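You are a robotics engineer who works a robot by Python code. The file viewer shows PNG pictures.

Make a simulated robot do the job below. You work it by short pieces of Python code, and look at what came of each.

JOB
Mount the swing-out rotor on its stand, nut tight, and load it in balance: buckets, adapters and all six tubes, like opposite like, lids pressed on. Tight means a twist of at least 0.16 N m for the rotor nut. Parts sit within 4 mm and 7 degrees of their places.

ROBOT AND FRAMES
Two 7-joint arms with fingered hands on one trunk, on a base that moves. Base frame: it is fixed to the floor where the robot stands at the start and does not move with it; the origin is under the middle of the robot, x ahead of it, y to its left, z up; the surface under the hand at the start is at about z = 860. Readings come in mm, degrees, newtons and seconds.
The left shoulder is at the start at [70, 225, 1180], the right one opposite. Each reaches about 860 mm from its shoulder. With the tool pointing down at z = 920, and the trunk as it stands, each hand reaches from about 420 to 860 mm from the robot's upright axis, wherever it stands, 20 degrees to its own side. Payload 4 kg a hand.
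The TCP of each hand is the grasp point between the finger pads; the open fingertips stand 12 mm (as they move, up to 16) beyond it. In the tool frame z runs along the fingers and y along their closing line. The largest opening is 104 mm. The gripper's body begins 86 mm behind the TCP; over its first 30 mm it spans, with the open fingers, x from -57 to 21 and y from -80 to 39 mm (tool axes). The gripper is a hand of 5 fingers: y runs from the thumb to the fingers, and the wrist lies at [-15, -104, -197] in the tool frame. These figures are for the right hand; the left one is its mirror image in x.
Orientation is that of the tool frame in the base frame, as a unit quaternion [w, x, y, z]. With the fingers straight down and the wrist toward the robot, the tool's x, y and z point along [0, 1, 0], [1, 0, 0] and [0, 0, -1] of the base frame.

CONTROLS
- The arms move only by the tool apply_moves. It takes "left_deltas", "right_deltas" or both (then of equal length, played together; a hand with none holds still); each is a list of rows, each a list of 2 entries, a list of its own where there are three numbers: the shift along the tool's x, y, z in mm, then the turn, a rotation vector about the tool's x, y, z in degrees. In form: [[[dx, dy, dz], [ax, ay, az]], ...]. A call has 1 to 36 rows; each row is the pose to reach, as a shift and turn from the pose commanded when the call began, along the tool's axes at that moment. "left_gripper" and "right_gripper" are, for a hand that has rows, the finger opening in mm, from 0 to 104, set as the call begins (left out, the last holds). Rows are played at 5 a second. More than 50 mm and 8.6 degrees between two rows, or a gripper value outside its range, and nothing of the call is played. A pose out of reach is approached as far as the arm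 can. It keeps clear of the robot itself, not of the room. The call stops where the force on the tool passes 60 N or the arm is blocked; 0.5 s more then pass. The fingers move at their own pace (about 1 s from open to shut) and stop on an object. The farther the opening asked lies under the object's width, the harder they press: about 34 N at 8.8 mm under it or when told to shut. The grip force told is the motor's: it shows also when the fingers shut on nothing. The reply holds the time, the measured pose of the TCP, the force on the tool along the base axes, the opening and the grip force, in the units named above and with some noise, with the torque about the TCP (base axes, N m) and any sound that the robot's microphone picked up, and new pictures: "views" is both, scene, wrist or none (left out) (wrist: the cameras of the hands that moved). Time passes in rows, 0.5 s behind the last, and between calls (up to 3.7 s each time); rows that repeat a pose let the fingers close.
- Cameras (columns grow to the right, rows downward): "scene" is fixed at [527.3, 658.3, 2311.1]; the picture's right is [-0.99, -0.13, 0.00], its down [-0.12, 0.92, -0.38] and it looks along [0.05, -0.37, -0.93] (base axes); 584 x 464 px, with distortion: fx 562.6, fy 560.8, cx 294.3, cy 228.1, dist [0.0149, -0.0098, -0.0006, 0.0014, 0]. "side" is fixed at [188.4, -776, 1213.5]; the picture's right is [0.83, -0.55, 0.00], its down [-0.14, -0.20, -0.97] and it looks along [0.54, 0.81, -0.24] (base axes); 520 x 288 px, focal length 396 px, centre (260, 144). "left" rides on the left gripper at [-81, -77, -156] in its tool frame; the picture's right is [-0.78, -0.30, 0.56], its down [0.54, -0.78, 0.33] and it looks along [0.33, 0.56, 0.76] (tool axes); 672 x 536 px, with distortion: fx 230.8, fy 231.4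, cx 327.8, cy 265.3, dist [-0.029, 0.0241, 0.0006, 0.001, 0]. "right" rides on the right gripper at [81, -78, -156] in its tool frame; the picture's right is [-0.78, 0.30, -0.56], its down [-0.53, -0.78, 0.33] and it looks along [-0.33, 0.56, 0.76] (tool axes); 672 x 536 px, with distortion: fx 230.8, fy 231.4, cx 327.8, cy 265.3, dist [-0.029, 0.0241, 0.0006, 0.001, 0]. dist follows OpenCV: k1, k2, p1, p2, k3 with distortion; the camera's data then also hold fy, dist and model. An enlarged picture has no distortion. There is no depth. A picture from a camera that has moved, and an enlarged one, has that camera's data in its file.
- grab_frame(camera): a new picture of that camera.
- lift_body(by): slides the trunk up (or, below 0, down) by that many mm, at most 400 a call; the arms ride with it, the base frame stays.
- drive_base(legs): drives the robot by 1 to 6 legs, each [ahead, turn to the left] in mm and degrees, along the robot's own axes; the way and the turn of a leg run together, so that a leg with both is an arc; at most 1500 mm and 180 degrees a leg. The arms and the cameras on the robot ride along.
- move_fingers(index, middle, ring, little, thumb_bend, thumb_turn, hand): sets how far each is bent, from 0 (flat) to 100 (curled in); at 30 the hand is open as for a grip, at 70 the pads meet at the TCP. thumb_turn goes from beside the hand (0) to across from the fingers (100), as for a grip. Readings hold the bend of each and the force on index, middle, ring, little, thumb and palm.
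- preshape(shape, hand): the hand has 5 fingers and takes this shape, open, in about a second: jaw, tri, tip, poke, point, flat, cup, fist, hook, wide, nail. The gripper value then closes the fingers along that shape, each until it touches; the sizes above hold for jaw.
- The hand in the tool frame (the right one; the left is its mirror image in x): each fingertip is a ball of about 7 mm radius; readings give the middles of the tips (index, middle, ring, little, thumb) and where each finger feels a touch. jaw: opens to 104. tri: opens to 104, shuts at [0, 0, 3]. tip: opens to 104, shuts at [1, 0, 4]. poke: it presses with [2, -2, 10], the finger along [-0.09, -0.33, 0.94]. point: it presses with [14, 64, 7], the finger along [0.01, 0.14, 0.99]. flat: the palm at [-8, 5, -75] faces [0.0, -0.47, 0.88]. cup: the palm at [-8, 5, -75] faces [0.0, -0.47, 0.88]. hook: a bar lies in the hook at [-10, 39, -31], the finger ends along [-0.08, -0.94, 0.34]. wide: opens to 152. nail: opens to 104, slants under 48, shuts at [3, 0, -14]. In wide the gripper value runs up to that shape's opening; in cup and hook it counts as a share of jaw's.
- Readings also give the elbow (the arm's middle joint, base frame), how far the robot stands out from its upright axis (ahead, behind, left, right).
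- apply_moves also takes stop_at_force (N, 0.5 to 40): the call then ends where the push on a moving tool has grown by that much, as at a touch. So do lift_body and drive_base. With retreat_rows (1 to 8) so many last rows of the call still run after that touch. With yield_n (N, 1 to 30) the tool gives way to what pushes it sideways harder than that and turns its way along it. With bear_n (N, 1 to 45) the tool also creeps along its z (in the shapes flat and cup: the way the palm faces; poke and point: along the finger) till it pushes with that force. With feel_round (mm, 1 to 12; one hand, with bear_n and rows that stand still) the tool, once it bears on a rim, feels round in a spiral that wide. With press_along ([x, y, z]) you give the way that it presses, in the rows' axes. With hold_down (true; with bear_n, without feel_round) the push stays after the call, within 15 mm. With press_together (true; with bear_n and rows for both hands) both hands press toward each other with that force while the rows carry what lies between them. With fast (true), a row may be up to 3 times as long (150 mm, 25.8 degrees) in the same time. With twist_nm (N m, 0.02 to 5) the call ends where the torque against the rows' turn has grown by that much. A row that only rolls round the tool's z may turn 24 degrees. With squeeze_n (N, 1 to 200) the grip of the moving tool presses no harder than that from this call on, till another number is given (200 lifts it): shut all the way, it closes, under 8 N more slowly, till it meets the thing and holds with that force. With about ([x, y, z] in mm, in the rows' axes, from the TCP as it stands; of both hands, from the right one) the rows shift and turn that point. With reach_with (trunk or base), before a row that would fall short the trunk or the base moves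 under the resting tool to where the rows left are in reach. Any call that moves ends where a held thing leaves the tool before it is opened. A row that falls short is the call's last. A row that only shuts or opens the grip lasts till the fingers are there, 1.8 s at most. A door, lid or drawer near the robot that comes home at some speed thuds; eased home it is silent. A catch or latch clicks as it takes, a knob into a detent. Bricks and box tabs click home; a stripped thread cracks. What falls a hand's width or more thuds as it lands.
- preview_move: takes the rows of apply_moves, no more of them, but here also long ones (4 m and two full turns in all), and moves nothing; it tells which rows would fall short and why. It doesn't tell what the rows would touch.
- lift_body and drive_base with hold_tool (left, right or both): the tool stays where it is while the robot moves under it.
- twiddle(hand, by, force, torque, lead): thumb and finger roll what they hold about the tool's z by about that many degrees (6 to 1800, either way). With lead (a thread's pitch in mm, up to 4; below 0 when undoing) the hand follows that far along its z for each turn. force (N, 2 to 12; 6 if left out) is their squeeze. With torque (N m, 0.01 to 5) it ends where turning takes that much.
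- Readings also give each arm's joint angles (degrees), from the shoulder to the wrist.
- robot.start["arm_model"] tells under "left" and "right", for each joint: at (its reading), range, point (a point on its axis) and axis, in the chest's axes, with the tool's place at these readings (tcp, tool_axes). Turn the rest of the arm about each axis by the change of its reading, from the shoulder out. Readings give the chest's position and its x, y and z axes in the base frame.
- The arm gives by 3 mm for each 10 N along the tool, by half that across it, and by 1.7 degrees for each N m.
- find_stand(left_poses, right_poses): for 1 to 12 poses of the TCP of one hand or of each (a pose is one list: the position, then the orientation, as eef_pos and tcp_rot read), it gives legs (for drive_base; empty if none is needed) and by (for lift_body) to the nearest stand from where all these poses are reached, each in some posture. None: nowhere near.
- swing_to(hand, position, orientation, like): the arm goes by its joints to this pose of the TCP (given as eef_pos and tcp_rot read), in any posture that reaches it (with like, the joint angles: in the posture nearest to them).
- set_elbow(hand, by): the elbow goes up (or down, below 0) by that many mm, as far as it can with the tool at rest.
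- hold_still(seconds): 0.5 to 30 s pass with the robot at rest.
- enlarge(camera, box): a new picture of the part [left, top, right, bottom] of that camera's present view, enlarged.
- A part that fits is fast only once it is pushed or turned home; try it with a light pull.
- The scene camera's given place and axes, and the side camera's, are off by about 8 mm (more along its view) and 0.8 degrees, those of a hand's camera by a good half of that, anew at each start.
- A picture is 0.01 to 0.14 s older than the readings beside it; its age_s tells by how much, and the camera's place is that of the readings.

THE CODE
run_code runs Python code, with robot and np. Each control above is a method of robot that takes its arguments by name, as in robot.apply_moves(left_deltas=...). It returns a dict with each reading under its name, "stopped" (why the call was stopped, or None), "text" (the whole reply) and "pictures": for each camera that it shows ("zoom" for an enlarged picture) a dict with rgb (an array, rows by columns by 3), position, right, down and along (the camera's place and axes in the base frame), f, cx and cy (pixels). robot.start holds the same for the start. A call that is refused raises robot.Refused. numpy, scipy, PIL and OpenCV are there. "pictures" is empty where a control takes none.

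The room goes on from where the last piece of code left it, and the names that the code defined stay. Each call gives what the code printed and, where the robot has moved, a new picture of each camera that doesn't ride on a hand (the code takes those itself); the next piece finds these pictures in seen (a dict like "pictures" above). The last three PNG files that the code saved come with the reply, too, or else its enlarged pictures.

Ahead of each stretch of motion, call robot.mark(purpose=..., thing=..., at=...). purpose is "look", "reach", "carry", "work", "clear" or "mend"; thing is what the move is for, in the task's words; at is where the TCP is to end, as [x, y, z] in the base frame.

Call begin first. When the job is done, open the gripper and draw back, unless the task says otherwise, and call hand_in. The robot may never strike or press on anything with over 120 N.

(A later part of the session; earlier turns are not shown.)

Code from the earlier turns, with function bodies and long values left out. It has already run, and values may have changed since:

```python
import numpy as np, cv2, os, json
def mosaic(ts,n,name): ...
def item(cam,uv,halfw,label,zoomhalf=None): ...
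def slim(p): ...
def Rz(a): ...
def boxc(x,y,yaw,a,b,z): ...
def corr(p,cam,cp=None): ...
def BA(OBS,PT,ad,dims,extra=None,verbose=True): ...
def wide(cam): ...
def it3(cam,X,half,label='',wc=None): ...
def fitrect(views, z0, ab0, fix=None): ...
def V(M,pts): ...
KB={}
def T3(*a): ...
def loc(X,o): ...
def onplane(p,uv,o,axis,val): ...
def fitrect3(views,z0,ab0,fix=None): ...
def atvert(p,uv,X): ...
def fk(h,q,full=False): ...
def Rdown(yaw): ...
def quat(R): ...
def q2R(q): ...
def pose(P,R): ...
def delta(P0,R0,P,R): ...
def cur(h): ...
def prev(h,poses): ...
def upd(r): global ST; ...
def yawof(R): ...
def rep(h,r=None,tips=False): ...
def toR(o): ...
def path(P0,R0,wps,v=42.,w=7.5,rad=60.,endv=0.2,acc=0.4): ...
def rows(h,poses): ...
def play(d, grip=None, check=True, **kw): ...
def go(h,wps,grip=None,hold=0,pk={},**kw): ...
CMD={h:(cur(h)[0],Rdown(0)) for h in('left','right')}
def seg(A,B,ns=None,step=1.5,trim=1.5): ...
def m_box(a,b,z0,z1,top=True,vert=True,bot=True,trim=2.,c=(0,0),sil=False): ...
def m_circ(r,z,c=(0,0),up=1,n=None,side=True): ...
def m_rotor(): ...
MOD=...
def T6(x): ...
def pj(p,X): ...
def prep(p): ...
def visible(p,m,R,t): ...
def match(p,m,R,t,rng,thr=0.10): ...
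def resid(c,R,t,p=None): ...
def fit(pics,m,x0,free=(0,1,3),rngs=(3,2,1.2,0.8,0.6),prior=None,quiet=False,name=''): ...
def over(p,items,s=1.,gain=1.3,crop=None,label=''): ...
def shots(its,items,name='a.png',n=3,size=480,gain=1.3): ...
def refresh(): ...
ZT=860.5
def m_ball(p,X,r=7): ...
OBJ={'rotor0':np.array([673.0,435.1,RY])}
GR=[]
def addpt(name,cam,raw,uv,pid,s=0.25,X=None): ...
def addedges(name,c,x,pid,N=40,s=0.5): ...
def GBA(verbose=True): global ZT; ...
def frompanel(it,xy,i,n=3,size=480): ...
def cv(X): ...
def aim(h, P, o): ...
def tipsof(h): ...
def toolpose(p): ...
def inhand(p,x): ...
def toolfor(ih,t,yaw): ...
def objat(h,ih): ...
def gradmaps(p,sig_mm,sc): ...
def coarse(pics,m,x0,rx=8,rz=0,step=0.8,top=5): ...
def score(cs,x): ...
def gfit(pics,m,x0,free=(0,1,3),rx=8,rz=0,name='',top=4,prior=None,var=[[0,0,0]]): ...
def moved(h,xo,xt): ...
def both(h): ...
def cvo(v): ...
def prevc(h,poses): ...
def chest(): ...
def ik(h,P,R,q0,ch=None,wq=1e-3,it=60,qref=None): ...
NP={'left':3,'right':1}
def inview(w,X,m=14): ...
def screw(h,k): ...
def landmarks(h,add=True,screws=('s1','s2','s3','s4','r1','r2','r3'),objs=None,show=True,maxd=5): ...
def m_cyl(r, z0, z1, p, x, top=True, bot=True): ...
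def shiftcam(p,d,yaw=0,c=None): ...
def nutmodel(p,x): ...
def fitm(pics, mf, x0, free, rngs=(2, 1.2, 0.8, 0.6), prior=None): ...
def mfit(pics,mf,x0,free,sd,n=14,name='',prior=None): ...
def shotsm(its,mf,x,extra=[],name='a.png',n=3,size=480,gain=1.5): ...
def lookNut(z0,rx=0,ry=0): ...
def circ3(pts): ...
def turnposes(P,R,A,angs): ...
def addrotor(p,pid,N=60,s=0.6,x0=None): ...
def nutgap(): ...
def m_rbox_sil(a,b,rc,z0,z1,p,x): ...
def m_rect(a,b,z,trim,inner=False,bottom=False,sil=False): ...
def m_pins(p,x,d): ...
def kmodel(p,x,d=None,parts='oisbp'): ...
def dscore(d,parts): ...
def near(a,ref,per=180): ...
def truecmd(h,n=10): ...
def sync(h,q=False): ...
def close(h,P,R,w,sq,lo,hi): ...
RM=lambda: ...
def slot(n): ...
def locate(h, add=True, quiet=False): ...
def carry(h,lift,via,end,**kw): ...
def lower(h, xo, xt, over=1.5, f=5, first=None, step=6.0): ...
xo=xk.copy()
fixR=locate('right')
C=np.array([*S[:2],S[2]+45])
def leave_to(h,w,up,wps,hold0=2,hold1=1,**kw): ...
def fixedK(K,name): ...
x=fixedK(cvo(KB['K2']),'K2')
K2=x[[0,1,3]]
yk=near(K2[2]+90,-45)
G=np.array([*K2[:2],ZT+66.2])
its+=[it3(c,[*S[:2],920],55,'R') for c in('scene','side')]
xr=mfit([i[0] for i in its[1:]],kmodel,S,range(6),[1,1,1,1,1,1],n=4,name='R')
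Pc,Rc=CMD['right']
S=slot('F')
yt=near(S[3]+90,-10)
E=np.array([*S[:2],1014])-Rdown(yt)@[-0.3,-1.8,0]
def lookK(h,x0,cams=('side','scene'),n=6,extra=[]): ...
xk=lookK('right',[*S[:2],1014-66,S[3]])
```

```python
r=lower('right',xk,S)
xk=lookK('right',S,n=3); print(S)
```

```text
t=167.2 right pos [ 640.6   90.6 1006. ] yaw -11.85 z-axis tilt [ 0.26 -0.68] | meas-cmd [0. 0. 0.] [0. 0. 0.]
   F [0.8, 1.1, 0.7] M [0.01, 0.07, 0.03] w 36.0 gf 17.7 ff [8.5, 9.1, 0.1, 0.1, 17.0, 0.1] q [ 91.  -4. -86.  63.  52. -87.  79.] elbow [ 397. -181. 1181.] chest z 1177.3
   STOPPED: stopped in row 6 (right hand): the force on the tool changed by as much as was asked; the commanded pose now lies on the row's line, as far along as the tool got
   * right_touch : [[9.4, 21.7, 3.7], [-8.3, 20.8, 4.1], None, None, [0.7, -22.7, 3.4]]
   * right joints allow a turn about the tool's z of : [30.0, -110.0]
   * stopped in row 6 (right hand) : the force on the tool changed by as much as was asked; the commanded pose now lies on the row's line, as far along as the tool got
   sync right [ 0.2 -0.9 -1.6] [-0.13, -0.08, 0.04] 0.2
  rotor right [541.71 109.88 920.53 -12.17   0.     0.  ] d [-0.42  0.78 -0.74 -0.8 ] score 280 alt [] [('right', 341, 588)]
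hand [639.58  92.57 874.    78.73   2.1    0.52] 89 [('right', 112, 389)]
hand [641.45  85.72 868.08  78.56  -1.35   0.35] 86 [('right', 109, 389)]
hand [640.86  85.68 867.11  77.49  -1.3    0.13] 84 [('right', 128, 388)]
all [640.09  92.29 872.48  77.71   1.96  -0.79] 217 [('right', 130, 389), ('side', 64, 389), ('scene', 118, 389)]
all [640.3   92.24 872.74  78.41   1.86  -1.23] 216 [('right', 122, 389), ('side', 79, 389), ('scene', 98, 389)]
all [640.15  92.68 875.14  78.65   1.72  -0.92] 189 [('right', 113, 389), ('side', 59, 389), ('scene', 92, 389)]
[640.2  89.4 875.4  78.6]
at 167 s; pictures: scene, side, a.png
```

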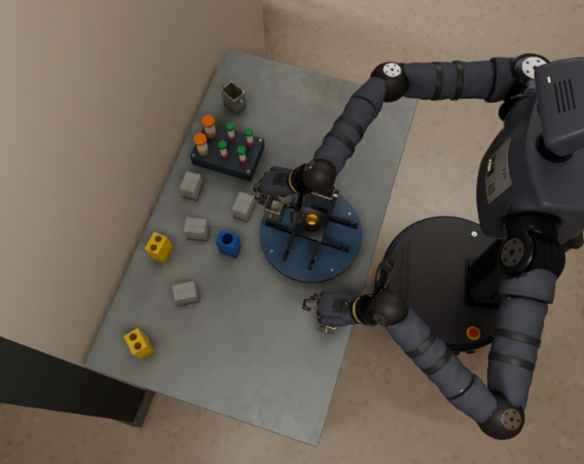

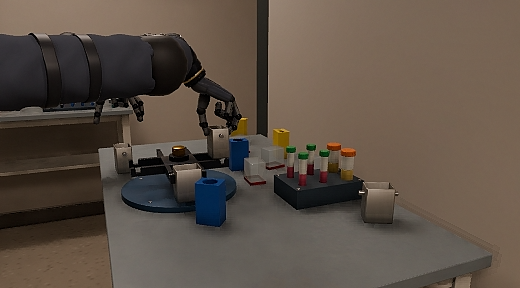

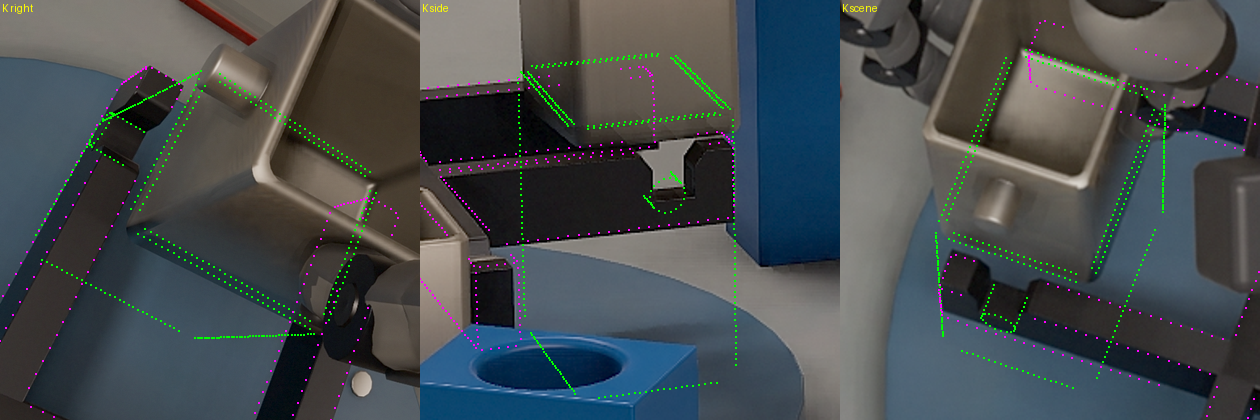

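```python
GR[:]=[g for g in GR if g['pid']!=('right',NP['right']-1,0)]
RNOW=RM()
def rotorNow(cams=('scene','side')):
    global RNOW
    Cr=np.array([*OBJ['rotorM'][:2],935]); fx=[it3(c,Cr,130 if c=='scene' else 110,'rotor') for c in cams]
    RNOW,_=gfit([f[0] for f in fx],MOD['rotor'],RNOW,free=(0,1,3),rx=1.6,name='rotor fixed',top=1,var=[[0,0,0],[-1,0,0],[1,0,0]],prior=[.5,.5,1,3,1,1]); return fx
def locate(h,add=False):
    refresh(); p=it3(h,np.array([*OBJ['rotorM'][:2],935]),120)[0]; X=RNOW.copy()
    x,cs=gfit([p],MOD['rotor'],X,free=(0,1,2,3),rx=4,rz=3,top=3,name='  rotor '+h)
    return lambda it:(shiftcam(it[0],X[:3]-x[:3],X[3]-x[3],x[:3]),)+tuple(it[1:])
def slot(n):
    a={'F':0,'L':90,'N':180,'R':270}[n]+RNOW[3]; c=RNOW[:2]+100*np.array([np.cos(np.radians(a)),np.sin(np.radians(a))])
    return np.array([*c,RNOW[2]+12-57.9,a+90])
RM=lambda: RNOW.copy()
fx=rotorNow(); S=slot('F'); print(S)
xk=lookK('right',[*S[:2],940,S[3]]); print(loc(xk[:3],[S[0],S[1],S[3]]))
```

```text
rotor fixed [542.24 109.23 921.27 -12.33   0.     0.  ] d [ 0.11  0.13 -0.96] score 639 alt [] [('scene', 396, 816), ('side', 391, 848)]
[639.9  87.9 875.4  77.7]
  rotor right [541.73 109.87 920.54 -12.16   0.     0.  ] d [-0.51  0.64 -0.73  0.17] score 279 alt [] [('right', 333, 588)]
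hand [638.88  88.54 937.75  78.94  -0.01   1.1 ] 167 [('right', 201, 389)]
hand [638.13  86.92 939.87  78.34  -1.05   0.44] 166 [('right', 212, 389)]
hand [637.72  87.4  941.48  77.94  -1.05   1.38] 148 [('right', 187, 389)]
all [638.18  86.56 939.32  77.79  -2.43   0.91] 560 [('right', 250, 389), ('side', 247, 389), ('scene', 194, 389)]
all [638.18  86.56 939.32  77.8   -2.43   0.91] 560 [('right', 250, 389), ('side', 247, 389), ('scene', 194, 389)]
all [638.18  86.55 939.32  77.8   -2.43   0.91] 560 [('right', 250, 389), ('side', 247, 389), ('scene', 194, 389)]
[ -1.7   1.4 939.3]
at 167 s; pictures: a.png
```

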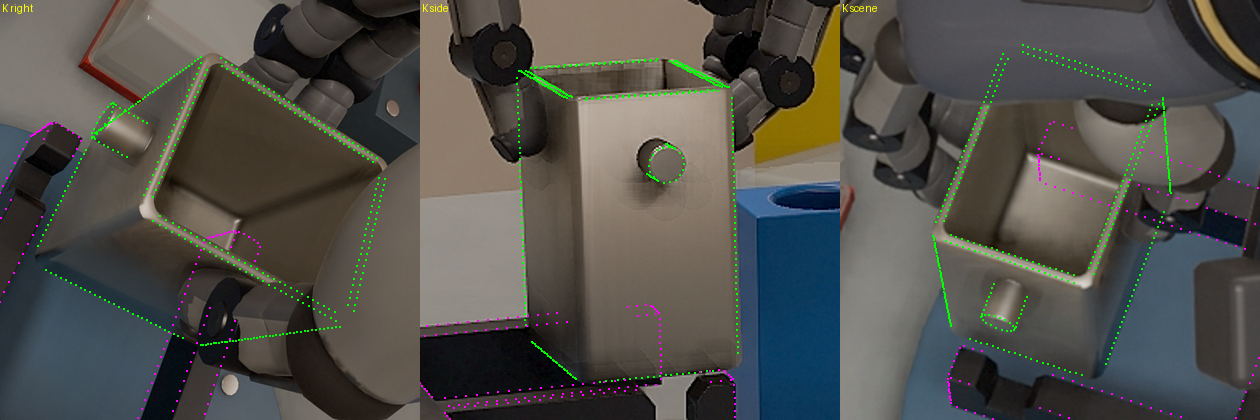

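```python
robot.mark(purpose='mend',thing='bucket',at=[float(S[0]),float(S[1]),1010.])
xo=xk.copy(); xo[4]=-1.6; xo[1]+=0.7
A=moved('right',xo,[S[0],S[1],943.8,S[3]])
Pc,Rc=CMD['right']
r=play({'right':[(Pc+[0,0,3.5],Rc),A,A]}); rep('right',r)
fx=rotorNow(); S=slot('F')
xk=lookK('right',[*S[:2],944,S[3]]); print(loc(xk[:3],[S[0],S[1],S[3]]),S)
```

```text
t=167.9 right pos [ 641.5   87.3 1008.8] yaw -11.87 z-axis tilt [1.41 0.99] | meas-cmd [-0.01 -1.23 -0.18] [ 0.21 -0.17  0.1 ]
   F [-0.2, 0.1, -1.5] M [-0.01, -0.04, 0.03] w 35.9 gf 17.9 ff [8.4, 8.5, 0.0, 0.1, 16.9, 0.1] q [ 91.  -3. -86.  65.  52. -86.  81.] elbow [ 399. -187. 1182.] chest z 1177.3
   * right_touch : [[9.1, 20.8, 3.8], [-8.3, 21.5, 4.4], None, None, [0.1, -22.9, 3.2]]
   * right joints allow a turn about the tool's z of : [40.0, -110.0]
rotor fixed [542.21 109.3  921.27 -12.33   0.     0.  ] d [-0.04  0.07 -0.  ] score 733 alt [] [('scene', 411, 816), ('side', 491, 848)]
  rotor right [542.31 109.28 921.2  -12.14   0.     0.  ] d [ 0.11 -0.02 -0.07  0.2 ] score 280 alt [275] [('right', 335, 605)]
hand [640.61  88.66 942.35  77.93   1.17  -0.8 ] 217 [('right', 257, 389)]
hand [640.6   88.66 942.36  77.9    1.16  -0.8 ] 216 [('right', 256, 389)]
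hand [640.6   88.67 942.4   77.86   1.14  -0.81] 216 [('right', 256, 389)]
all [640.67  88.63 942.24  77.88   0.98  -0.75] 591 [('right', 256, 389), ('side', 267, 389), ('scene', 215, 389)]
all [640.67  88.63 942.24  77.88   0.98  -0.75] 591 [('right', 256, 389), ('side', 267, 389), ('scene', 215, 389)]
all [640.67  88.63 942.24  77.88   0.98  -0.75] 591 [('right', 256, 389), ('side', 267, 389), ('scene', 215, 389)]
[  0.8  -0.6 942.2] [639.9  87.9 875.4  77.7]
at 168 s; pictures: scene, side, a.png
```

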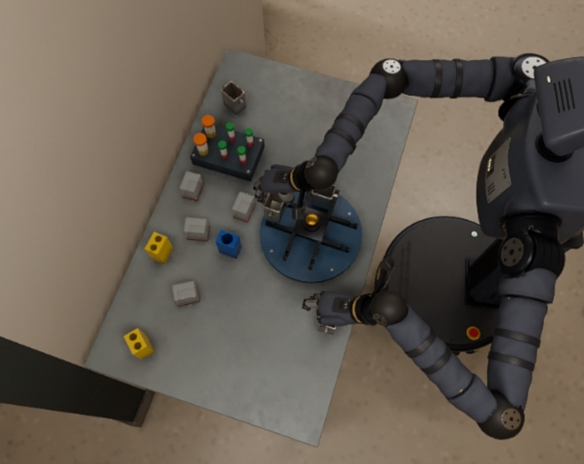

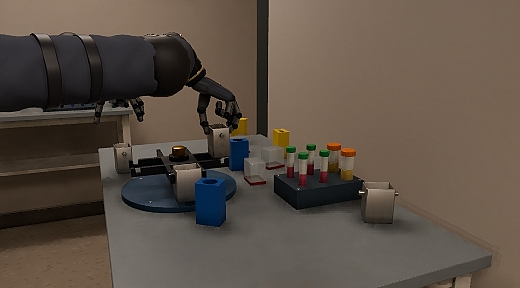

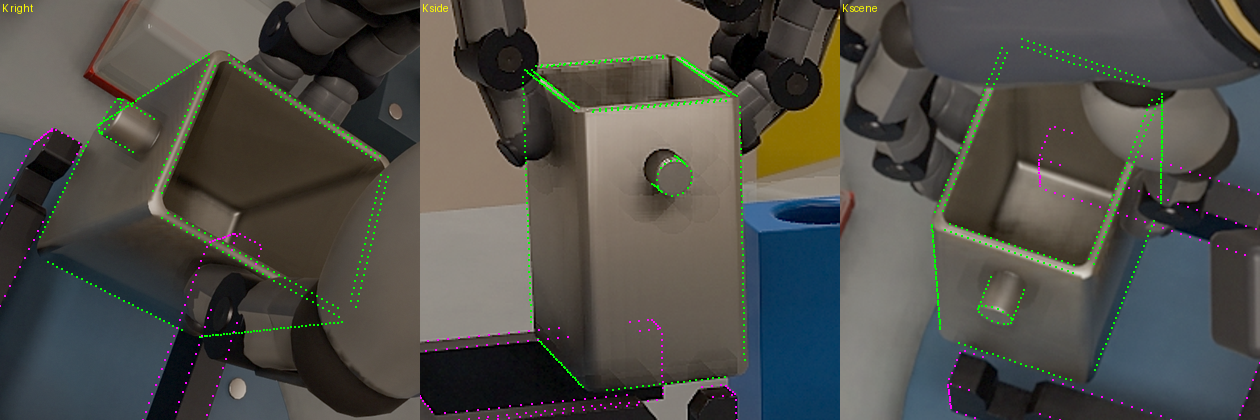

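```python
def lower(h,xo,xt,over=1.5,f=5,step=6.,entry=None,pre=2):
    xo=np.array(xo,float); z0=xo[2]; z1=xt[2]-over; entry=z0-2 if entry is None else entry
    zs=[z0]*pre; z=z0
    while z>entry-3 and z-2>z1+3: z-=2; zs.append(z)
    n=max(1,int(np.ceil((zs[-1]-z1-3)/step))); zs+=list(np.linspace(zs[-1],z1+3,n+1)[1:])+[z1]
    ps=[moved(h,xo,[xt[0],xt[1],z,near(xt[3],xo[3])]) for z in zs]
    r=play({h:ps},stop_at_force=f); rep(h,r)
    if r['stopped']: sync(h)
    return r
robot.mark(purpose='carry',thing='bucket',at=[float(S[0]),float(S[1]),941.])
r=lower('right',xk,S,entry=941.3)
fx=rotorNow(); S=slot('F')
xk=lookK('right',[*S[:2],cur('right')[0][2]-66,S[3]],n=4); print(loc(xk[:3],[S[0],S[1],S[3]]),S)
```

```text
t=171.7 right pos [641.5  89.1 940.8] yaw -12.02 z-axis tilt [ 0.56 -0.14] | meas-cmd [-0.11  0.13  0.21] [ 0.06 -0.06  0.15]
   F [-0.3, 0.2, 2.5] M [0.05, 0.0, 0.0] w 35.9 gf 17.7 ff [8.6, 8.7, 0.0, 0.1, 18.0, 0.0] q [ 84.  -4. -90.  63.  47. -82.  82.] elbow [ 398. -180. 1149.] chest z 1180.3
   * right_touch : [[8.8, 21.0, 4.3], [-7.3, 21.3, 3.9], None, None, [-0.1, -23.6, 2.6]]
   * right joints allow a turn about the tool's z of : [30.0, -110.0]
rotor fixed [542.29 109.25 921.27 -12.     0.     0.  ] d [ 0.08 -0.05  0.34] score 594 alt [] [('scene', 369, 816), ('side', 367, 848)]
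  rotor right [542.95 109.5  921.2  -12.     0.     0.  ] d [ 0.66  0.25 -0.07 -0.  ] score 195 alt [] [('right', 239, 466)]
hand [639.6   89.65 875.97  78.6    1.29  -0.34] 195 [('right', 241, 389)]
hand [639.66  89.43 875.7   78.16  -0.04  -0.01] 172 [('right', 205, 389)]
hand [639.25  89.21 873.27  79.27   2.28   1.47] 172 [('right', 212, 389)]
all [640.54  89.19 875.88  78.93   0.85  -0.51] 476 [('right', 128, 389), ('side', 250, 389), ('scene', 208, 389)]
all [640.55  89.19 875.88  78.93   0.85  -0.51] 476 [('right', 128, 389), ('side', 250, 389), ('scene', 206, 389)]
all [640.55  89.19 875.88  78.94   0.85  -0.51] 475 [('right', 125, 389), ('side', 250, 389), ('scene', 209, 389)]
[  0.8  -0.3 875.9] [640.1  88.5 875.4  78. ]
at 172 s; pictures: scene, side, a.png
```

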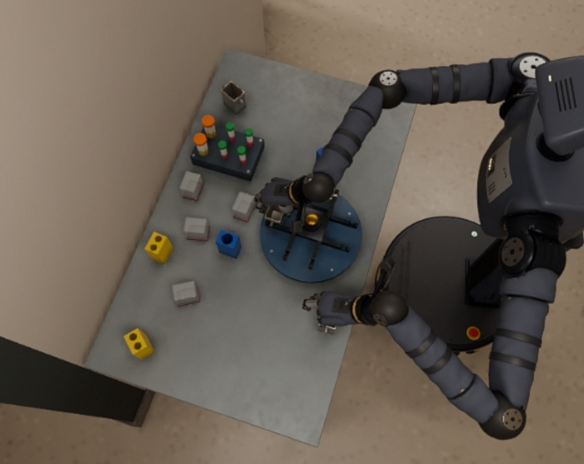

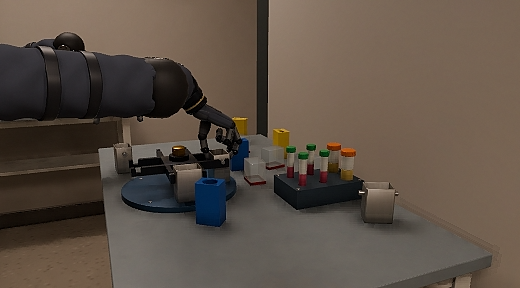

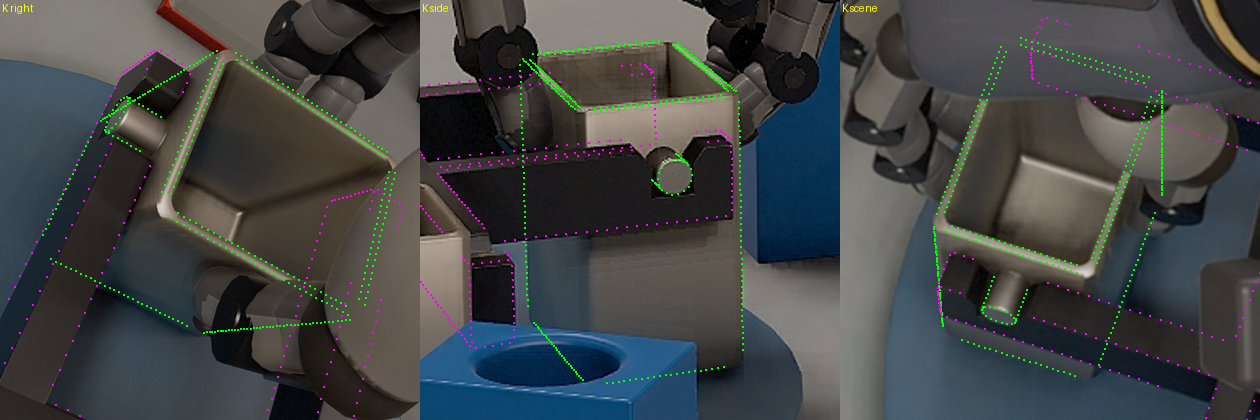

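```python
def eq(P,yaw,st): return Rz(-st[2])@(np.array(P,float)-[st[0],st[1],0]),yaw-st[2]
def reachm(h,P,yaw,st):
    P,y=eq(P,yaw,st); w=P+Rdown(y)@[15 if h=='left' else -15,-104.5,-197.3]; s=np.array([70,225 if h=='left' else -225,1180]); return np.linalg.norm(w-s)
need=[('right','K3',[816,-275,927],53),('right','Lf',[562,207,941],78),('right','N',[444,130,965],78),('right','Nhi',[444,130,1080],78),('right','O2',[871,-84,972],15),('right','O2hi',[871,-84,1060],15),('right','O1',[860,-143,972],10),('right','L2',[888,21,908],-8),('right','Rt',[522,11,990],78),('right','B2',[523,-97,942],131),('right','B2',[523,-97,942],-49),
('left','Y2',[927,472,942],39),('left','Y2hi',[927,472,1040],39),('left','Y1',[932,218,942],-16),('left','L2',[888,21,908],-8),('left','L3',[849,146,908],2),('left','L4',[842,327,908],20),('left','Lf',[562,207,965],-102),('left','Rt',[522,11,965],-102),('left','F',[640,89,965],-12),('left','Lf',[562,207,965],-12),('left','Rt',[522,11,965],-12)]
cands=[(150,0,-10.5),(165,0,-10.5),(180,0,0),(175,0,-6),(160,30,-10.5)]
print(cands)
for h,n,P,y in need: print(h,n,y,[round(reachm(h,P,y,st)) for st in cands])
st=(165,0,-10.5)
for h,seq in (('right',[([640,89,1050],-12),([816,-275,1040],53),([816,-275,927],53),([816,-275,1060],53),([562,207,1050],78),([562,207,941],78),([562,207,1050],78),([523,-97,1010],-49),([523,-97,942],-49),([523,-97,1070],-49),([444,130,1070],78),([444,130,965],78),([444,130,1090],78),([871,-84,1060],15),([871,-84,972],15),([871,-84,1100],15),([444,130,1110],50),([444,130,990],50)]),):
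    ps=[eq(P,y,st) for P,y in seq]
    print(prevc(h,ps[:9])); print(prevc(h,ps[:1]+ps[9:]))
```

```text
[(150, 0, -10.5), (165, 0, -10.5), (180, 0, 0), (175, 0, -6), (160, 30, -10.5)]
right K3 53 [605, 590, 537, 564, 603]
right Lf 78 [507, 496, 449, 473, 480]
right N 78 [367, 356, 312, 335, 339]
right Nhi 78 [379, 369, 327, 349, 352]
right O2 15 [606, 591, 533, 563, 591]
right O2hi 15 [611, 596, 539, 568, 596]
right O1 10 [585, 570, 512, 542, 573]
right L2 -8 [660, 647, 591, 620, 640]
right Rt 78 [365, 351, 296, 324, 345]
right B2 131 [432, 418, 360, 389, 419]
right B2 -49 [338, 327, 279, 304, 313]
left Y2 39 [615, 601, 619, 604, 596]
left Y2hi 39 [616, 602, 620, 606, 597]
left Y1 -16 [580, 565, 588, 571, 568]
left L2 -8 [555, 541, 569, 550, 555]
left L3 2 [493, 478, 504, 485, 487]
left L4 20 [494, 480, 501, 485, 479]
left Lf -102 [353, 338, 358, 343, 336]
left Rt -102 [315, 301, 330, 310, 316]
left F -12 [294, 279, 308, 288, 294]
left Lf -12 [207, 192, 214, 197, 194]
left Rt -12 [230, 220, 248, 230, 245]
every row is in reach
every row is in reach
at 172 s; pictures: scene, side
```

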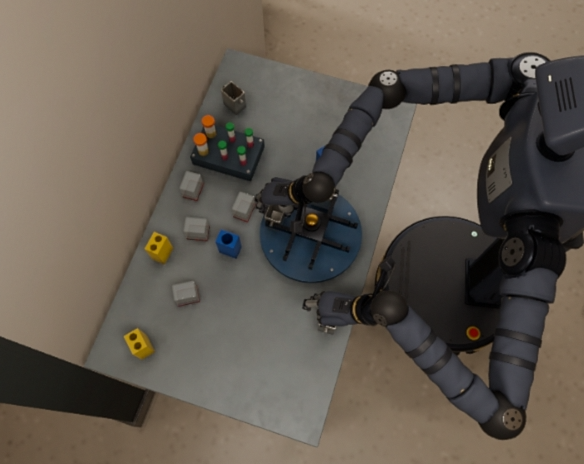

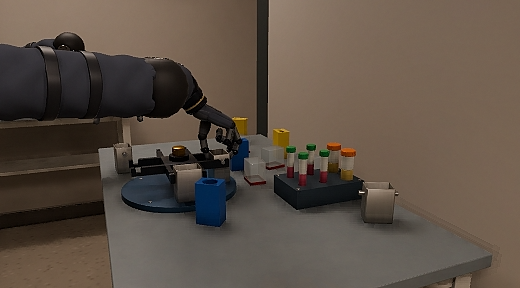

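```python
for st in [(165,0,-10.5),(155,0,-10.5)]:
  for seq in ([([800,450,1040],20),([927,472,1020],39),([927,472,942],39),([927,472,1060],39),([750,350,1070],-30),([562,207,1070],-102),([562,207,965],-102),([562,207,1060],-102)],
            [([800,300,1040],-16),([932,218,942],-16),([932,218,1080],-16),([730,110,1080],-60),([522,11,1070],-102),([522,11,965],-102),([522,11,1100],-102)],
            [([700,300,1040],-16),([753,183,942],-13),([753,183,1080],-13),([640,89,1070],-12),([640,89,965],-12)],
            [([700,300,1040],-50),([753,183,942],-103),([753,183,1080],-103),([640,89,1070],-102),([640,89,965],-102)],
            [([700,300,1040],-50),([849,146,908],-88),([849,146,1080],-88),([522,11,1080],-102),([522,11,1000],-102)],
            [([700,300,1040],-20),([888,21,908],-8),([888,21,1080],-8),([640,89,1080],-12),([640,89,1000],-12)]):
    print(st,prevc('left',[eq(P,y,st) for P,y in seq])[:200])
```

```text
(165, 0, -10.5) every row is in reach
(165, 0, -10.5) left hand would fall short: row 5, 6, 7 (row 5: the arm would meet the other arm; short by 192.0 mm and 35.0 degrees; another posture of the arm reaches the last pose; with reach_with the robot looks 
(165, 0, -10.5) every row is in reach
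(165, 0, -10.5) every row is in reach
(165, 0, -10.5) left hand would fall short: row 4, 5 (row 4: the arm would meet the other arm; short by 229.0 mm and 9.0 degrees; another posture of the arm reaches the last pose; with reach_with the robot looks for 
(165, 0, -10.5) every row is in reach
(155, 0, -10.5) every row is in reach
(155, 0, -10.5) left hand would fall short: row 5, 6, 7 (row 5: the arm would meet the other arm; short by 189.0 mm and 35.0 degrees; another posture of the arm reaches the last pose; with reach_with the robot looks 
(155, 0, -10.5) every row is in reach
(155, 0, -10.5) every row is in reach
(155, 0, -10.5) left hand would fall short: row 4, 5 (row 4: the arm would meet the other arm; short by 225.0 mm and 9.0 degrees; another posture of the arm reaches the last pose; with reach_with the robot looks for 
(155, 0, -10.5) every row is in reach
at 172 s; pictures: scene, side
```

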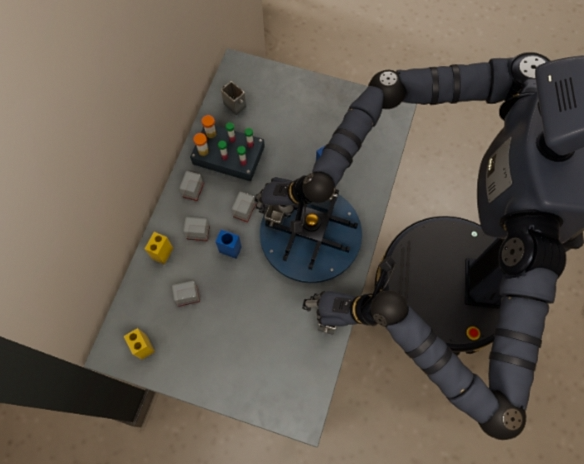

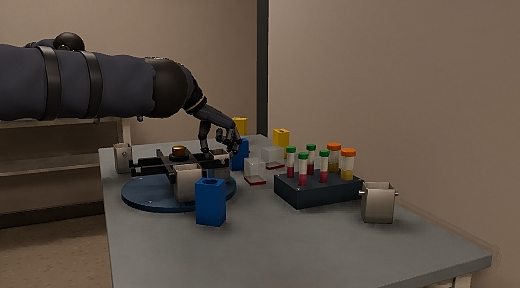

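```python
ST1=(160,0,-10.5)
K3=cvo(KB['K3']); Pw,yw=eq([*K3[:2],1035],53,ST1); print(Pw,yw)
robot.mark(purpose='clear',thing='bucket',at=[float(v) for v in Pw])
leave_to('right',60,1035,[(Pw,yw)],hold1=0,endv=0.3)
x=fixedK(cvo(KB['K4']),'K4'); K4=x[[0,1,3]]; yk=near(K4[2]+90,-8); G=np.array([*K4[:2],ZT+66.2])
robot.mark(purpose='reach',thing='bucket',at=[float(v) for v in G])
sync('left')
r=go('left',[(G,yk)],grip=62,hold=1,pk=dict(v=22,endv=0.1,acc=0.3)); both('left')
refresh()
its=[it3(c,[*K4[:2],ZT+45],55,'K4') for c in('left',)]
xk=mfit([its[0][0]],kmodel,x,(0,1,2,3),[1.5,1.5,1,1,0,0],n=6,name='K4 hand'); print('in hand',inhand(its[0][0],xk)[1])
fx=rotorNow(); S=slot('F'); its+=[it3(c,[*S[:2],920],55,'F') for c in('scene','side')]
xr=mfit([i[0] for i in its[1:]],kmodel,S,range(6),[1,1,1,1,1,1],n=4,name='F'); print(S)
mosaic([over(p,[(kmodel(p,xx),xx)],400/(2*rad),1.4,(uv,rad),lb).resize((400,400)) for (p,uv,rad,lb),xx in zip(its,(xk,xr,xr))],3,'a.png')
```

```text
[ 696.  -151.4 1035. ] 63.5
t=175.6 right pos [ 694.7 -151.8 1033.4] yaw 63.54 z-axis tilt [-0.03 -0.11] | meas-cmd [-1.34 -0.37 -1.6 ] [-0.11  0.03  0.04]
   F [0.5, 0.3, 0.8] M [-0.05, 0.01, 0.0] w 60.5 gf 0.0 ff [0.1, 0.0, 0.1, 0.0, 0.0, 0.1] q [ 85.  25. -66.  51.  97. -76. -41.] elbow [ 373. -350. 1161.] chest z 1178.9
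   * right joints allow a turn about the tool's z of : [150.0, -20.0]
K4 [469.64 346.22 860.89  82.67   0.     0.  ] 287 [('side', 238, 389), ('scene', 119, 359)]
K4 [469.22 349.34 860.89  80.02   0.     0.  ] 270 [('side', 223, 389), ('scene', 118, 359)]
K4 [468.53 349.38 860.89  81.97   0.     0.  ] 191 [('side', 182, 389), ('scene', 51, 359)]
   sync left [-0.1  0.1  0.2] [-0.08, -0.02, 0.01] 0.31
t=177.5 left pos [468.4 348.4 926.3] yaw -7.13 z-axis tilt [0. 0.] | meas-cmd [-1.24  2.18 -0.79] [0.   0.   0.19]
   F [0.0, 0.0, -0.2] M [-0.03, 0.0, 0.0] w 61.9 gf 0.1 ff [0.0, 0.0, 0.0, 0.0, 0.1, 0.0] q [ 13.  76. -16. 124.  58. -63.  33.] elbow [ 104.  544. 1100.] chest z 1178.9
   * left joints allow a turn about the tool's z of : [200.0, -130.0]
   cam-cmd [-1.1  1.9  0.3] read-cmd [-1.2  2.2 -0.8]
K4 hand [468.81 346.54 861.22  82.01   0.     0.  ] 190 [('left', 235, 389)]
K4 hand [468.82 346.54 861.22  82.01   0.     0.  ] 190 [('left', 235, 389)]
K4 hand [468.82 346.54 861.21  82.01   0.     0.  ] 190 [('left', 235, 389)]
in hand [-1.7  0.6 66.2]
rotor fixed [542.3  109.13 921.27 -11.98   0.     0.  ] d [ 0.01 -0.12  0.01] score 693 alt [] [('scene', 483, 816), ('side', 377, 848)]
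F [639.74  88.93 876.06  78.55   0.56   0.21] 462 [('scene', 281, 389), ('side', 273, 389)]
F [639.74  88.93 876.07  78.55   0.56   0.2 ] 462 [('scene', 281, 389), ('side', 271, 389)]
F [639.74  88.94 876.06  78.55   0.56   0.21] 461 [('scene', 281, 389), ('side', 269, 389)]
[640.1  88.4 875.4  78. ]
at 178 s; pictures: scene, side, a.png
```

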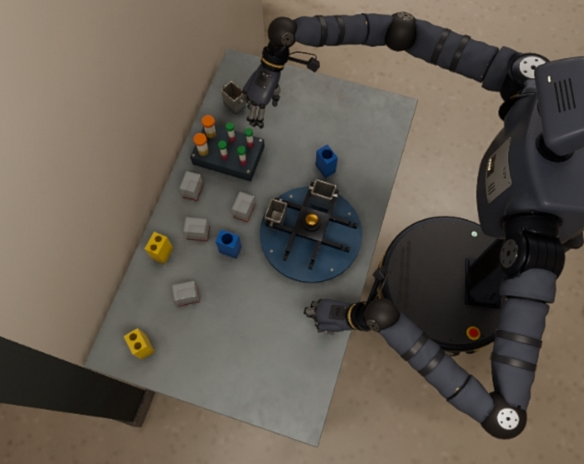

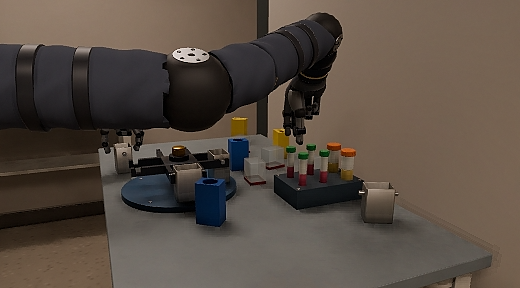

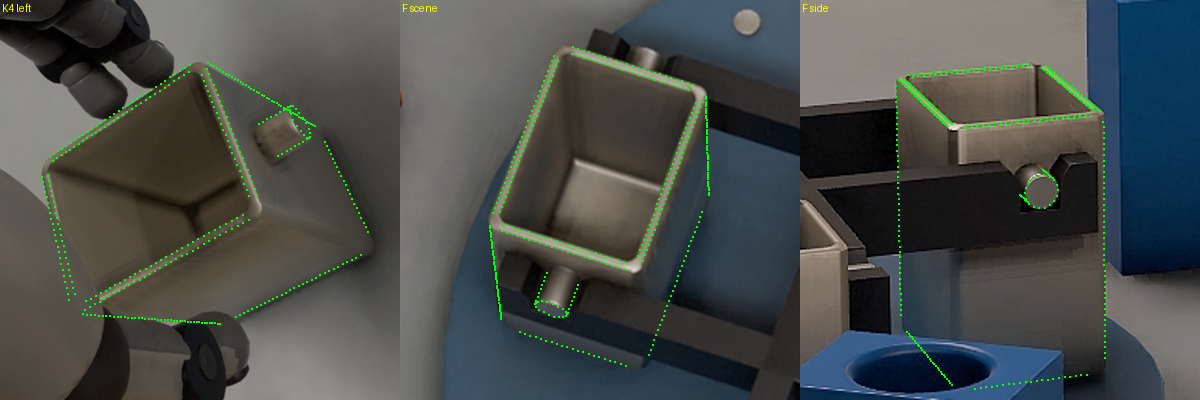

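```python
Pc,Rc=CMD['left']; close('left',Pc+[0.2,-1.3,0],Rdown(-7.9),20,18,35,46)
S=slot('N'); yt=near(S[3]+90,-10); E=np.array([*S[:2],1012])-Rdown(yt)@[0,-0.5,0]
robot.mark(purpose='carry',thing='bucket',at=[float(S[0]),float(S[1]),941.])
carry('left',1035,[([*E[:2],1035],yt)],(E,yt),rad=28,v=36); both('left')
xk=lookK('left',[*S[:2],946,S[3]]); print(loc(xk[:3],[S[0],S[1],S[3]]),S)
```

```text
t=178.4 left pos [470.9 346.5 926.8] yaw -7.70 z-axis tilt [-0.16  0.01] | meas-cmd [ 1.06  1.58 -0.29] [0.01 0.16 0.2 ]
   F [0.3, -0.2, 0.4] M [0.0, 0.01, -0.02] w 39.9 gf 17.9 ff [4.2, 4.1, 0.0, 0.0, 8.4, 0.0] q [ 13.  76. -16. 124.  58. -63.  33.] elbow [ 111.  543. 1100.] chest z 1178.9
   tips [[-9.3, 25.2, 3.2], [8.5, 26.0, 3.9], [24.5, -7.0, -56.2], [36.8, -7.5, -63.2], [-0.5, -29.0, 3.1]]
   * left_touch : [[-8.9, 20.4, 3.7], [9.2, 19.8, 3.9], None, None, [-0.3, -23.4, 2.8]]
   * left joints allow a turn about the tool's z of : [200.0, -130.0]
t=181.5 left pos [ 446.4  129.5 1011.8] yaw -12.02 z-axis tilt [-0.27 -0.22] | meas-cmd [ 1.44 -0.28 -0.2 ] [-0.22  0.27 -0.04]
   F [-0.3, -0.1, -0.9] M [0.0, 0.02, 0.01] w 36.5 gf 17.5 ff [8.8, 8.4, 0.1, 0.0, 17.4, 0.1] q [  62.   43.  -51.  134.   52. -101.   60.] elbow [ 296.  441. 1074.] chest z 1176.2
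   * left_mean force : [-0.17, 0.08, -1.8]
   * left_touch : [[-10.0, 21.3, 4.0], [9.0, 20.3, 3.8], None, None, [0.5, -22.8, 3.1]]
   * right_mean force : [-0.1, -0.11, -0.25]
   * left joints allow a turn about the tool's z of : [230.0, -100.0]
   cam-cmd [-0.6  0.7  0.5] read-cmd [ 1.4 -0.3 -0.2]
  rotor left [539.48 109.26 920.03 -12.17   0.     0.  ] d [-2.81  0.13 -1.24 -0.19] score 267 alt [] [('left', 344, 775)]
hand [443.74 129.36 949.81 258.09  -0.64  -0.03] 180 [('left', 216, 389)]
hand [444.42 129.82 947.21 257.92  -0.82   0.19] 170 [('left', 212, 389)]
hand [444.61 130.22 946.67 258.17   0.57  -0.02] 147 [('left', 188, 389)]
all [444.56 130.27 947.11 258.24   0.49   1.39] 412 [('left', 207, 389), ('side', 262, 389), ('scene', 56, 377)]
all [444.61 130.02 947.2  258.27   0.84   1.2 ] 409 [('left', 202, 389), ('side', 281, 389), ('scene', 41, 359)]
all [444.58 129.77 947.25 257.86  -0.89   0.05] 351 [('left', 207, 389), ('side', 176, 389), ('scene', 51, 359)]
[ -0.4   0.  947.1] [444.5 129.9 875.4 258. ]
at 182 s; pictures: scene, side, a.png
```

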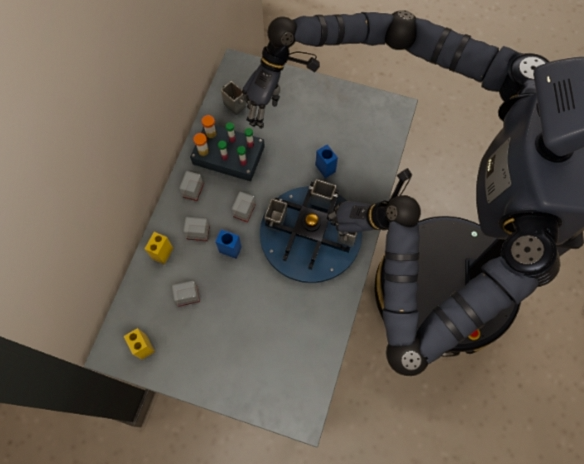

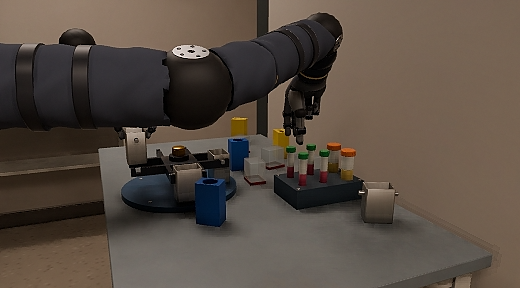

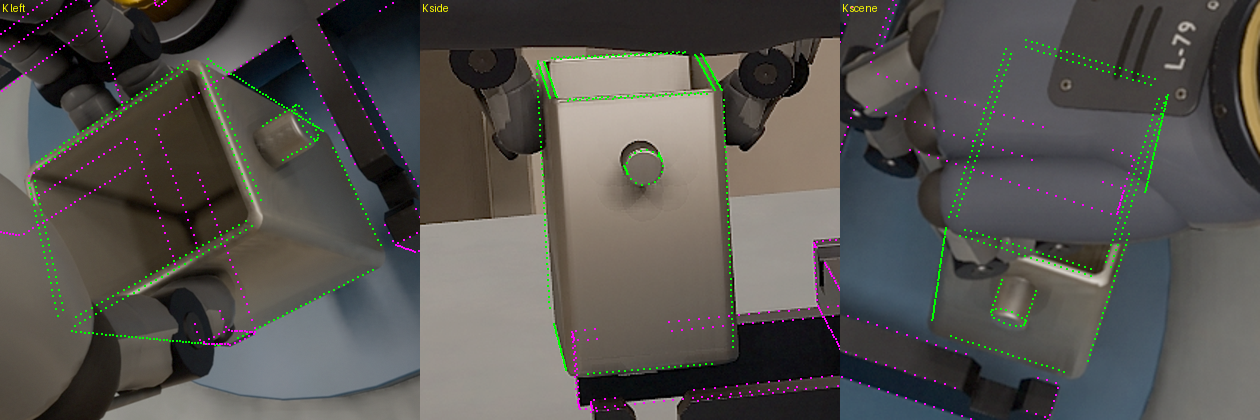

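```python
fxl=locate('left'); C=np.array([*S[:2],965]); its=[it3('scene',C+[0,15,0],40,'K'),fxl(it3('left',C+[0,-10,10],52,'K'))]
x1=mfit([its[0][0]],kmodel,xk,(0,1),[1,1,1,1,1,1],n=6,name='scene xy')
shotsm(its,kmodel,xk,[(MOD['rotor'],RM())],size=700,n=2)
```

```text
rotor left [539.49 109.25 919.99 -12.17   0.     0.  ] d [-2.8   0.13 -1.28 -0.19] score 261 alt [] [('left', 339, 775)]
scene xy [444.83 131.59 947.11 258.24   0.49   1.39] 75 [('scene', 107, 385)]
scene xy [444.83 131.59 947.11 258.24   0.49   1.39] 75 [('scene', 107, 385)]
scene xy [444.83 131.59 947.11 258.24   0.49   1.39] 75 [('scene', 108, 385)]
at 182 s; pictures: a.png
```

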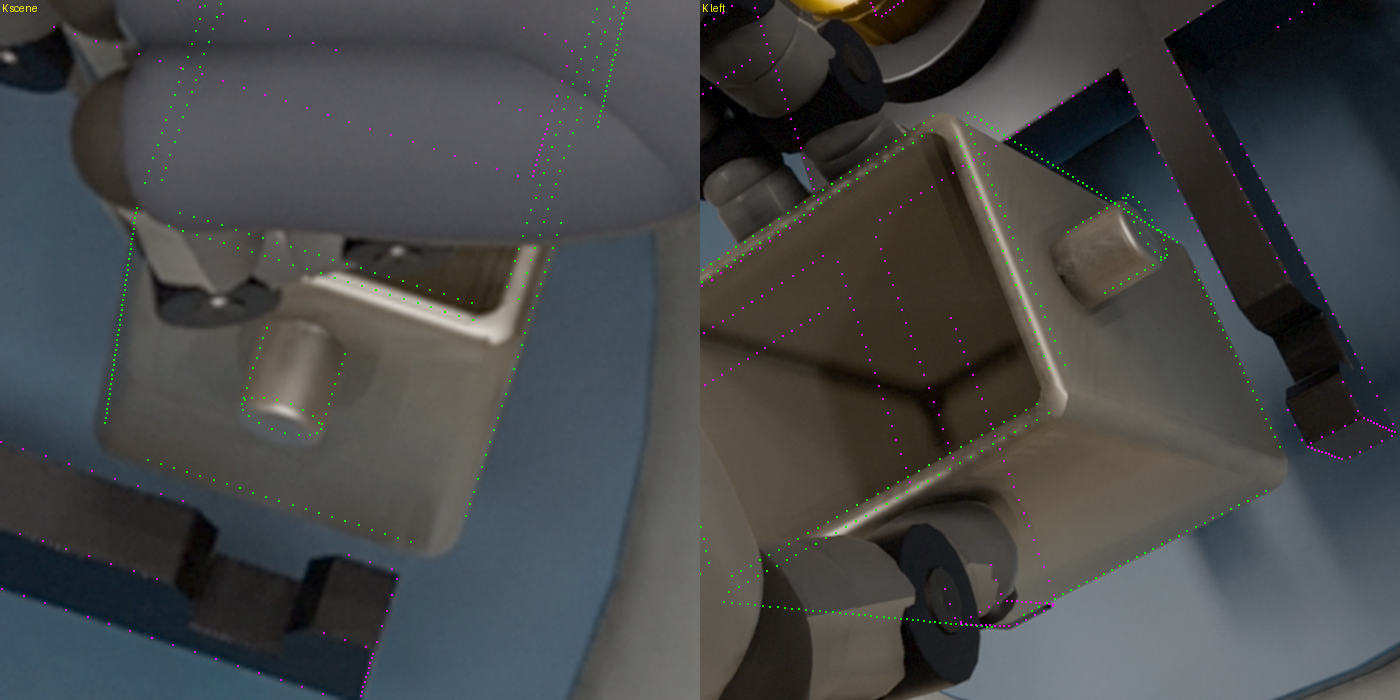

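```python
its.append(it3('side',C+[0,0,20],55,'K'))
xk2=mfit([i[0] for i in its],kmodel,[444.8,131.2,947.1,258.2,-0.2,1.2],range(6),[.5,.5,.5,.5,.7,.5],n=10,name='all')
print(loc(xk2[:3],[S[0],S[1],S[3]]))
shotsm(its[:2],kmodel,xk2,[],size=600,n=2)
```

```text
all [444.47 129.98 947.37 257.93  -0.87   1.59] 470 [('scene', 74, 389), ('left', 260, 389), ('side', 239, 389)]
all [444.47 129.98 947.37 257.93  -0.87   1.59] 470 [('scene', 74, 389), ('left', 260, 389), ('side', 239, 389)]
all [444.48 129.99 947.37 257.92  -0.86   1.59] 470 [('scene', 74, 389), ('left', 262, 389), ('side', 239, 389)]
[ -0.1  -0.  947.4]
at 182 s; pictures: a.png
```

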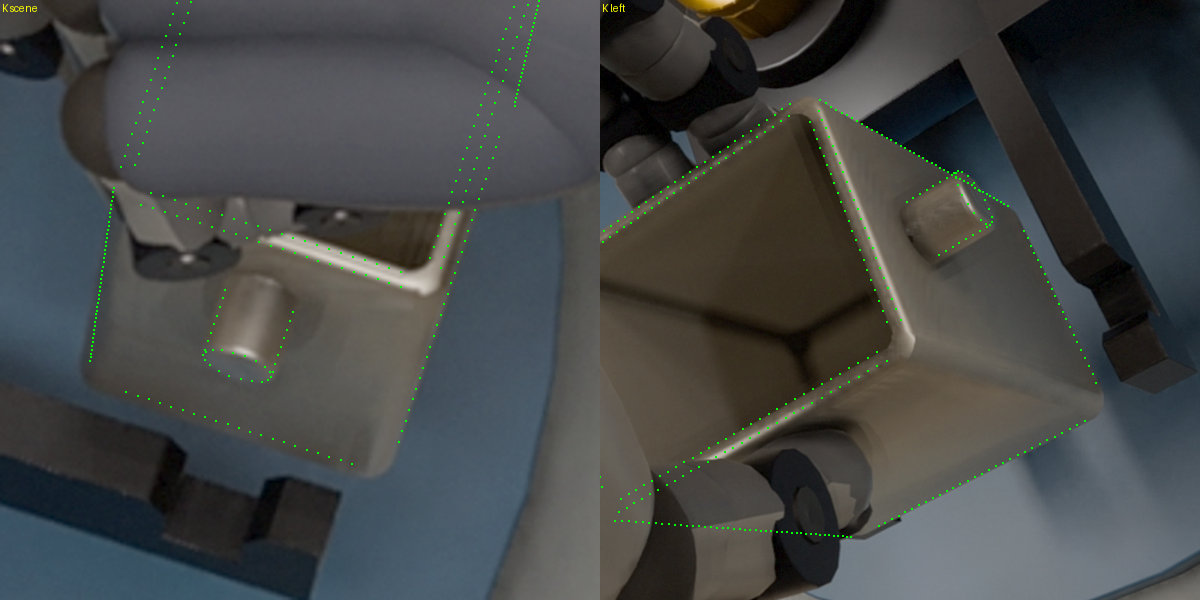

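```python
xo=np.array([444.5,130.3,947.4,257.9,-0.6,1.5])
r=lower('left',xo,S,entry=941.3)
fx=rotorNow(); S=slot('N')
xk=lookK('left',[*S[:2],cur('left')[0][2]-65,S[3]],n=4); print(loc(xk[:3],[S[0],S[1],S[3]]),S)
```

```text
t=183.8 left pos [ 444.4  128.2 1004.1] yaw -11.94 z-axis tilt [1.61 0.57] | meas-cmd [0. 0. 0.] [0. 0. 0.]
   F [-0.3, -0.5, -1.6] M [0.03, -0.01, -0.01] w 36.6 gf 17.8 ff [9.0, 8.7, 0.0, 0.0, 17.7, 0.0] q [  61.   43.  -53.  136.   49. -101.   60.] elbow [ 295.  438. 1067.] chest z 1176.1
   STOPPED: stopped in row 9 (left hand): the force on the tool changed by as much as was asked; the commanded pose now lies on the row's line, as far along as the tool got
   * left_touch : [[-9.5, 21.3, 3.7], [9.0, 21.7, 4.9], None, None, [-1.3, -22.9, 3.2]]
   * left joints allow a turn about the tool's z of : [240.0, -100.0]
   * stopped in row 9 (left hand) : the force on the tool changed by as much as was asked; the commanded pose now lies on the row's line, as far along as the tool got
   sync left [-0.9  1.  -1.3] [0.13, 0.08, 0.05] 0.24
rotor fixed [542.35 109.28 921.27 -12.53   0.     0.  ] d [ 0.05  0.15 -0.54] score 654 alt [] [('scene', 399, 816), ('side', 417, 848)]
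  rotor left [540.92 109.43 920.05 -12.54   0.     0.  ] d [-1.43  0.15 -1.22 -0.02] score 283 alt [] [('left', 372, 776)]
hand [443.28 130.21 939.22 258.24   0.55  -0.39] 232 [('left', 265, 389)]
hand [443.28 130.21 939.22 258.24   0.55  -0.39] 232 [('left', 266, 389)]
hand [443.93 130.38 936.28 257.66  -0.77   1.51] 161 [('left', 196, 389)]
all [443.92 131.15 938.6  258.15   1.56  -0.72] 500 [('left', 237, 389), ('side', 259, 389), ('scene', 110, 359)]
all [443.92 131.16 938.6  258.17   1.56  -0.72] 499 [('left', 236, 389), ('side', 263, 389), ('scene', 109, 359)]
all [443.93 131.17 938.54 258.5    1.56  -0.64] 497 [('left', 244, 389), ('side', 252, 389), ('scene', 106, 359)]
[ -0.   -0.8 938.6] [444.7 131.  875.4 257.5]
at 184 s; pictures: scene, side, a.png
```

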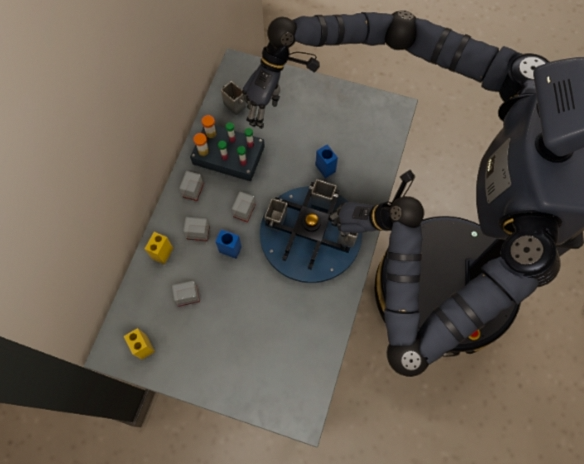

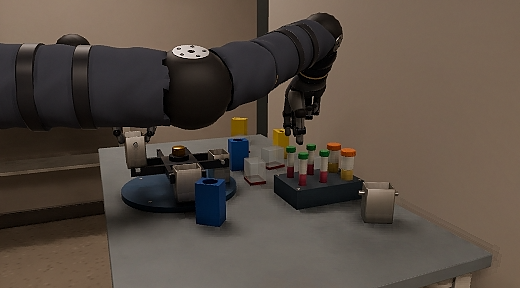

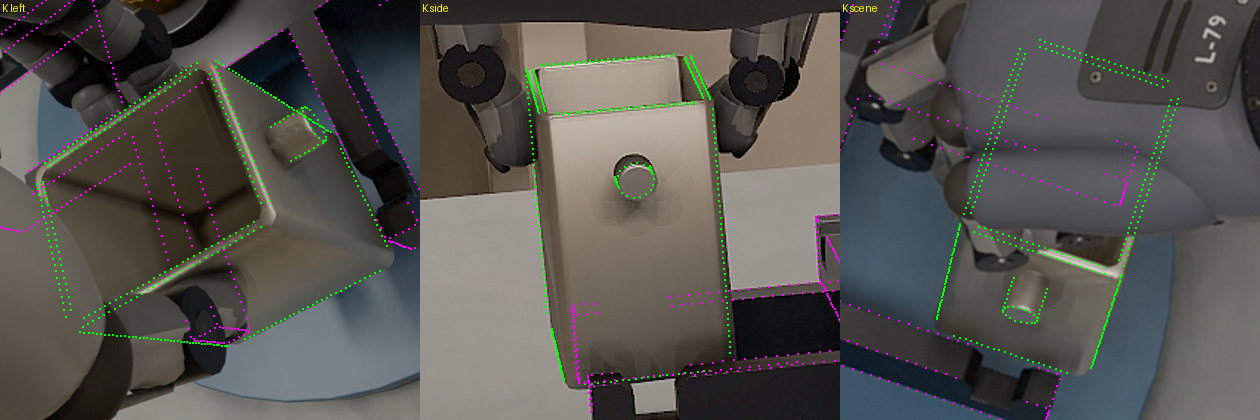

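```python
xo=xk.copy(); xo[4]=1.3; xo[1]=131.1
r=lower('left',xo,S,entry=945,pre=1)
fx=rotorNow(); S=slot('N')
xk=lookK('left',[*S[:2],cur('left')[0][2]-65,S[3]],n=4); print(loc(xk[:3],[S[0],S[1],S[3]]),S)
```

```text
t=187.5 left pos [444.9 129.8 941. ] yaw -12.50 z-axis tilt [ 0.82 -0.66] | meas-cmd [0. 0. 0.] [0. 0. 0.]
   F [0.4, 0.8, 1.1] M [0.01, 0.07, 0.01] w 36.1 gf 18.1 ff [8.7, 8.5, 0.0, 0.0, 16.8, 0.0] q [ 52.  46. -57. 135.  40. -92.  59.] elbow [ 263.  450. 1037.] chest z 1176.2
   STOPPED: stopped in row 13 (left hand): the force on the tool changed by as much as was asked; the commanded pose now lies on the row's line, as far along as the tool got
   * left_touch : [[-9.1, 20.2, 5.2], [8.5, 20.8, 3.7], None, None, [-0.1, -24.3, 3.1]]
   * left joints allow a turn about the tool's z of : [240.0, -90.0]
   * stopped in row 13 (left hand) : the force on the tool changed by as much as was asked; the commanded pose now lies on the row's line, as far along as the tool got
   sync left [ 0.2  0.4 -0.7] [0.01, 0.04, -0.06] 0.26
rotor fixed [542.4  109.2  921.27 -12.4    0.     0.  ] d [ 0.06 -0.08  0.12] score 650 alt [] [('scene', 427, 816), ('side', 370, 848)]
  rotor left [539.57 108.51 921.22 -12.15   0.     0.  ] d [-2.83 -0.69 -0.05  0.25] score 259 alt [] [('left', 323, 777)]
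hand [445.4  130.43 876.4  256.89  -0.81   0.37] 213 [('left', 253, 389)]
hand [445.4  130.43 876.41 256.9   -0.81   0.37] 212 [('left', 253, 389)]
hand [445.48 130.68 876.28 257.45   1.12  -0.01] 195 [('left', 228, 389)]
all [445.64 131.25 876.57 257.93   0.17  -0.7 ] 457 [('left', 190, 389), ('side', 260, 389), ('scene', 109, 359)]
all [445.53 131.36 876.67 257.31   0.38   0.04] 383 [('left', 234, 389), ('side', 179, 378), ('scene', 64, 359)]
all [445.54 131.16 876.5  257.08  -0.26   0.22] 371 [('left', 243, 389), ('side', 167, 359), ('scene', 53, 359)]
[ -0.8   0.8 876.6] [444.7 130.7 875.4 257.6]
at 187 s; pictures: scene, side, a.png
```

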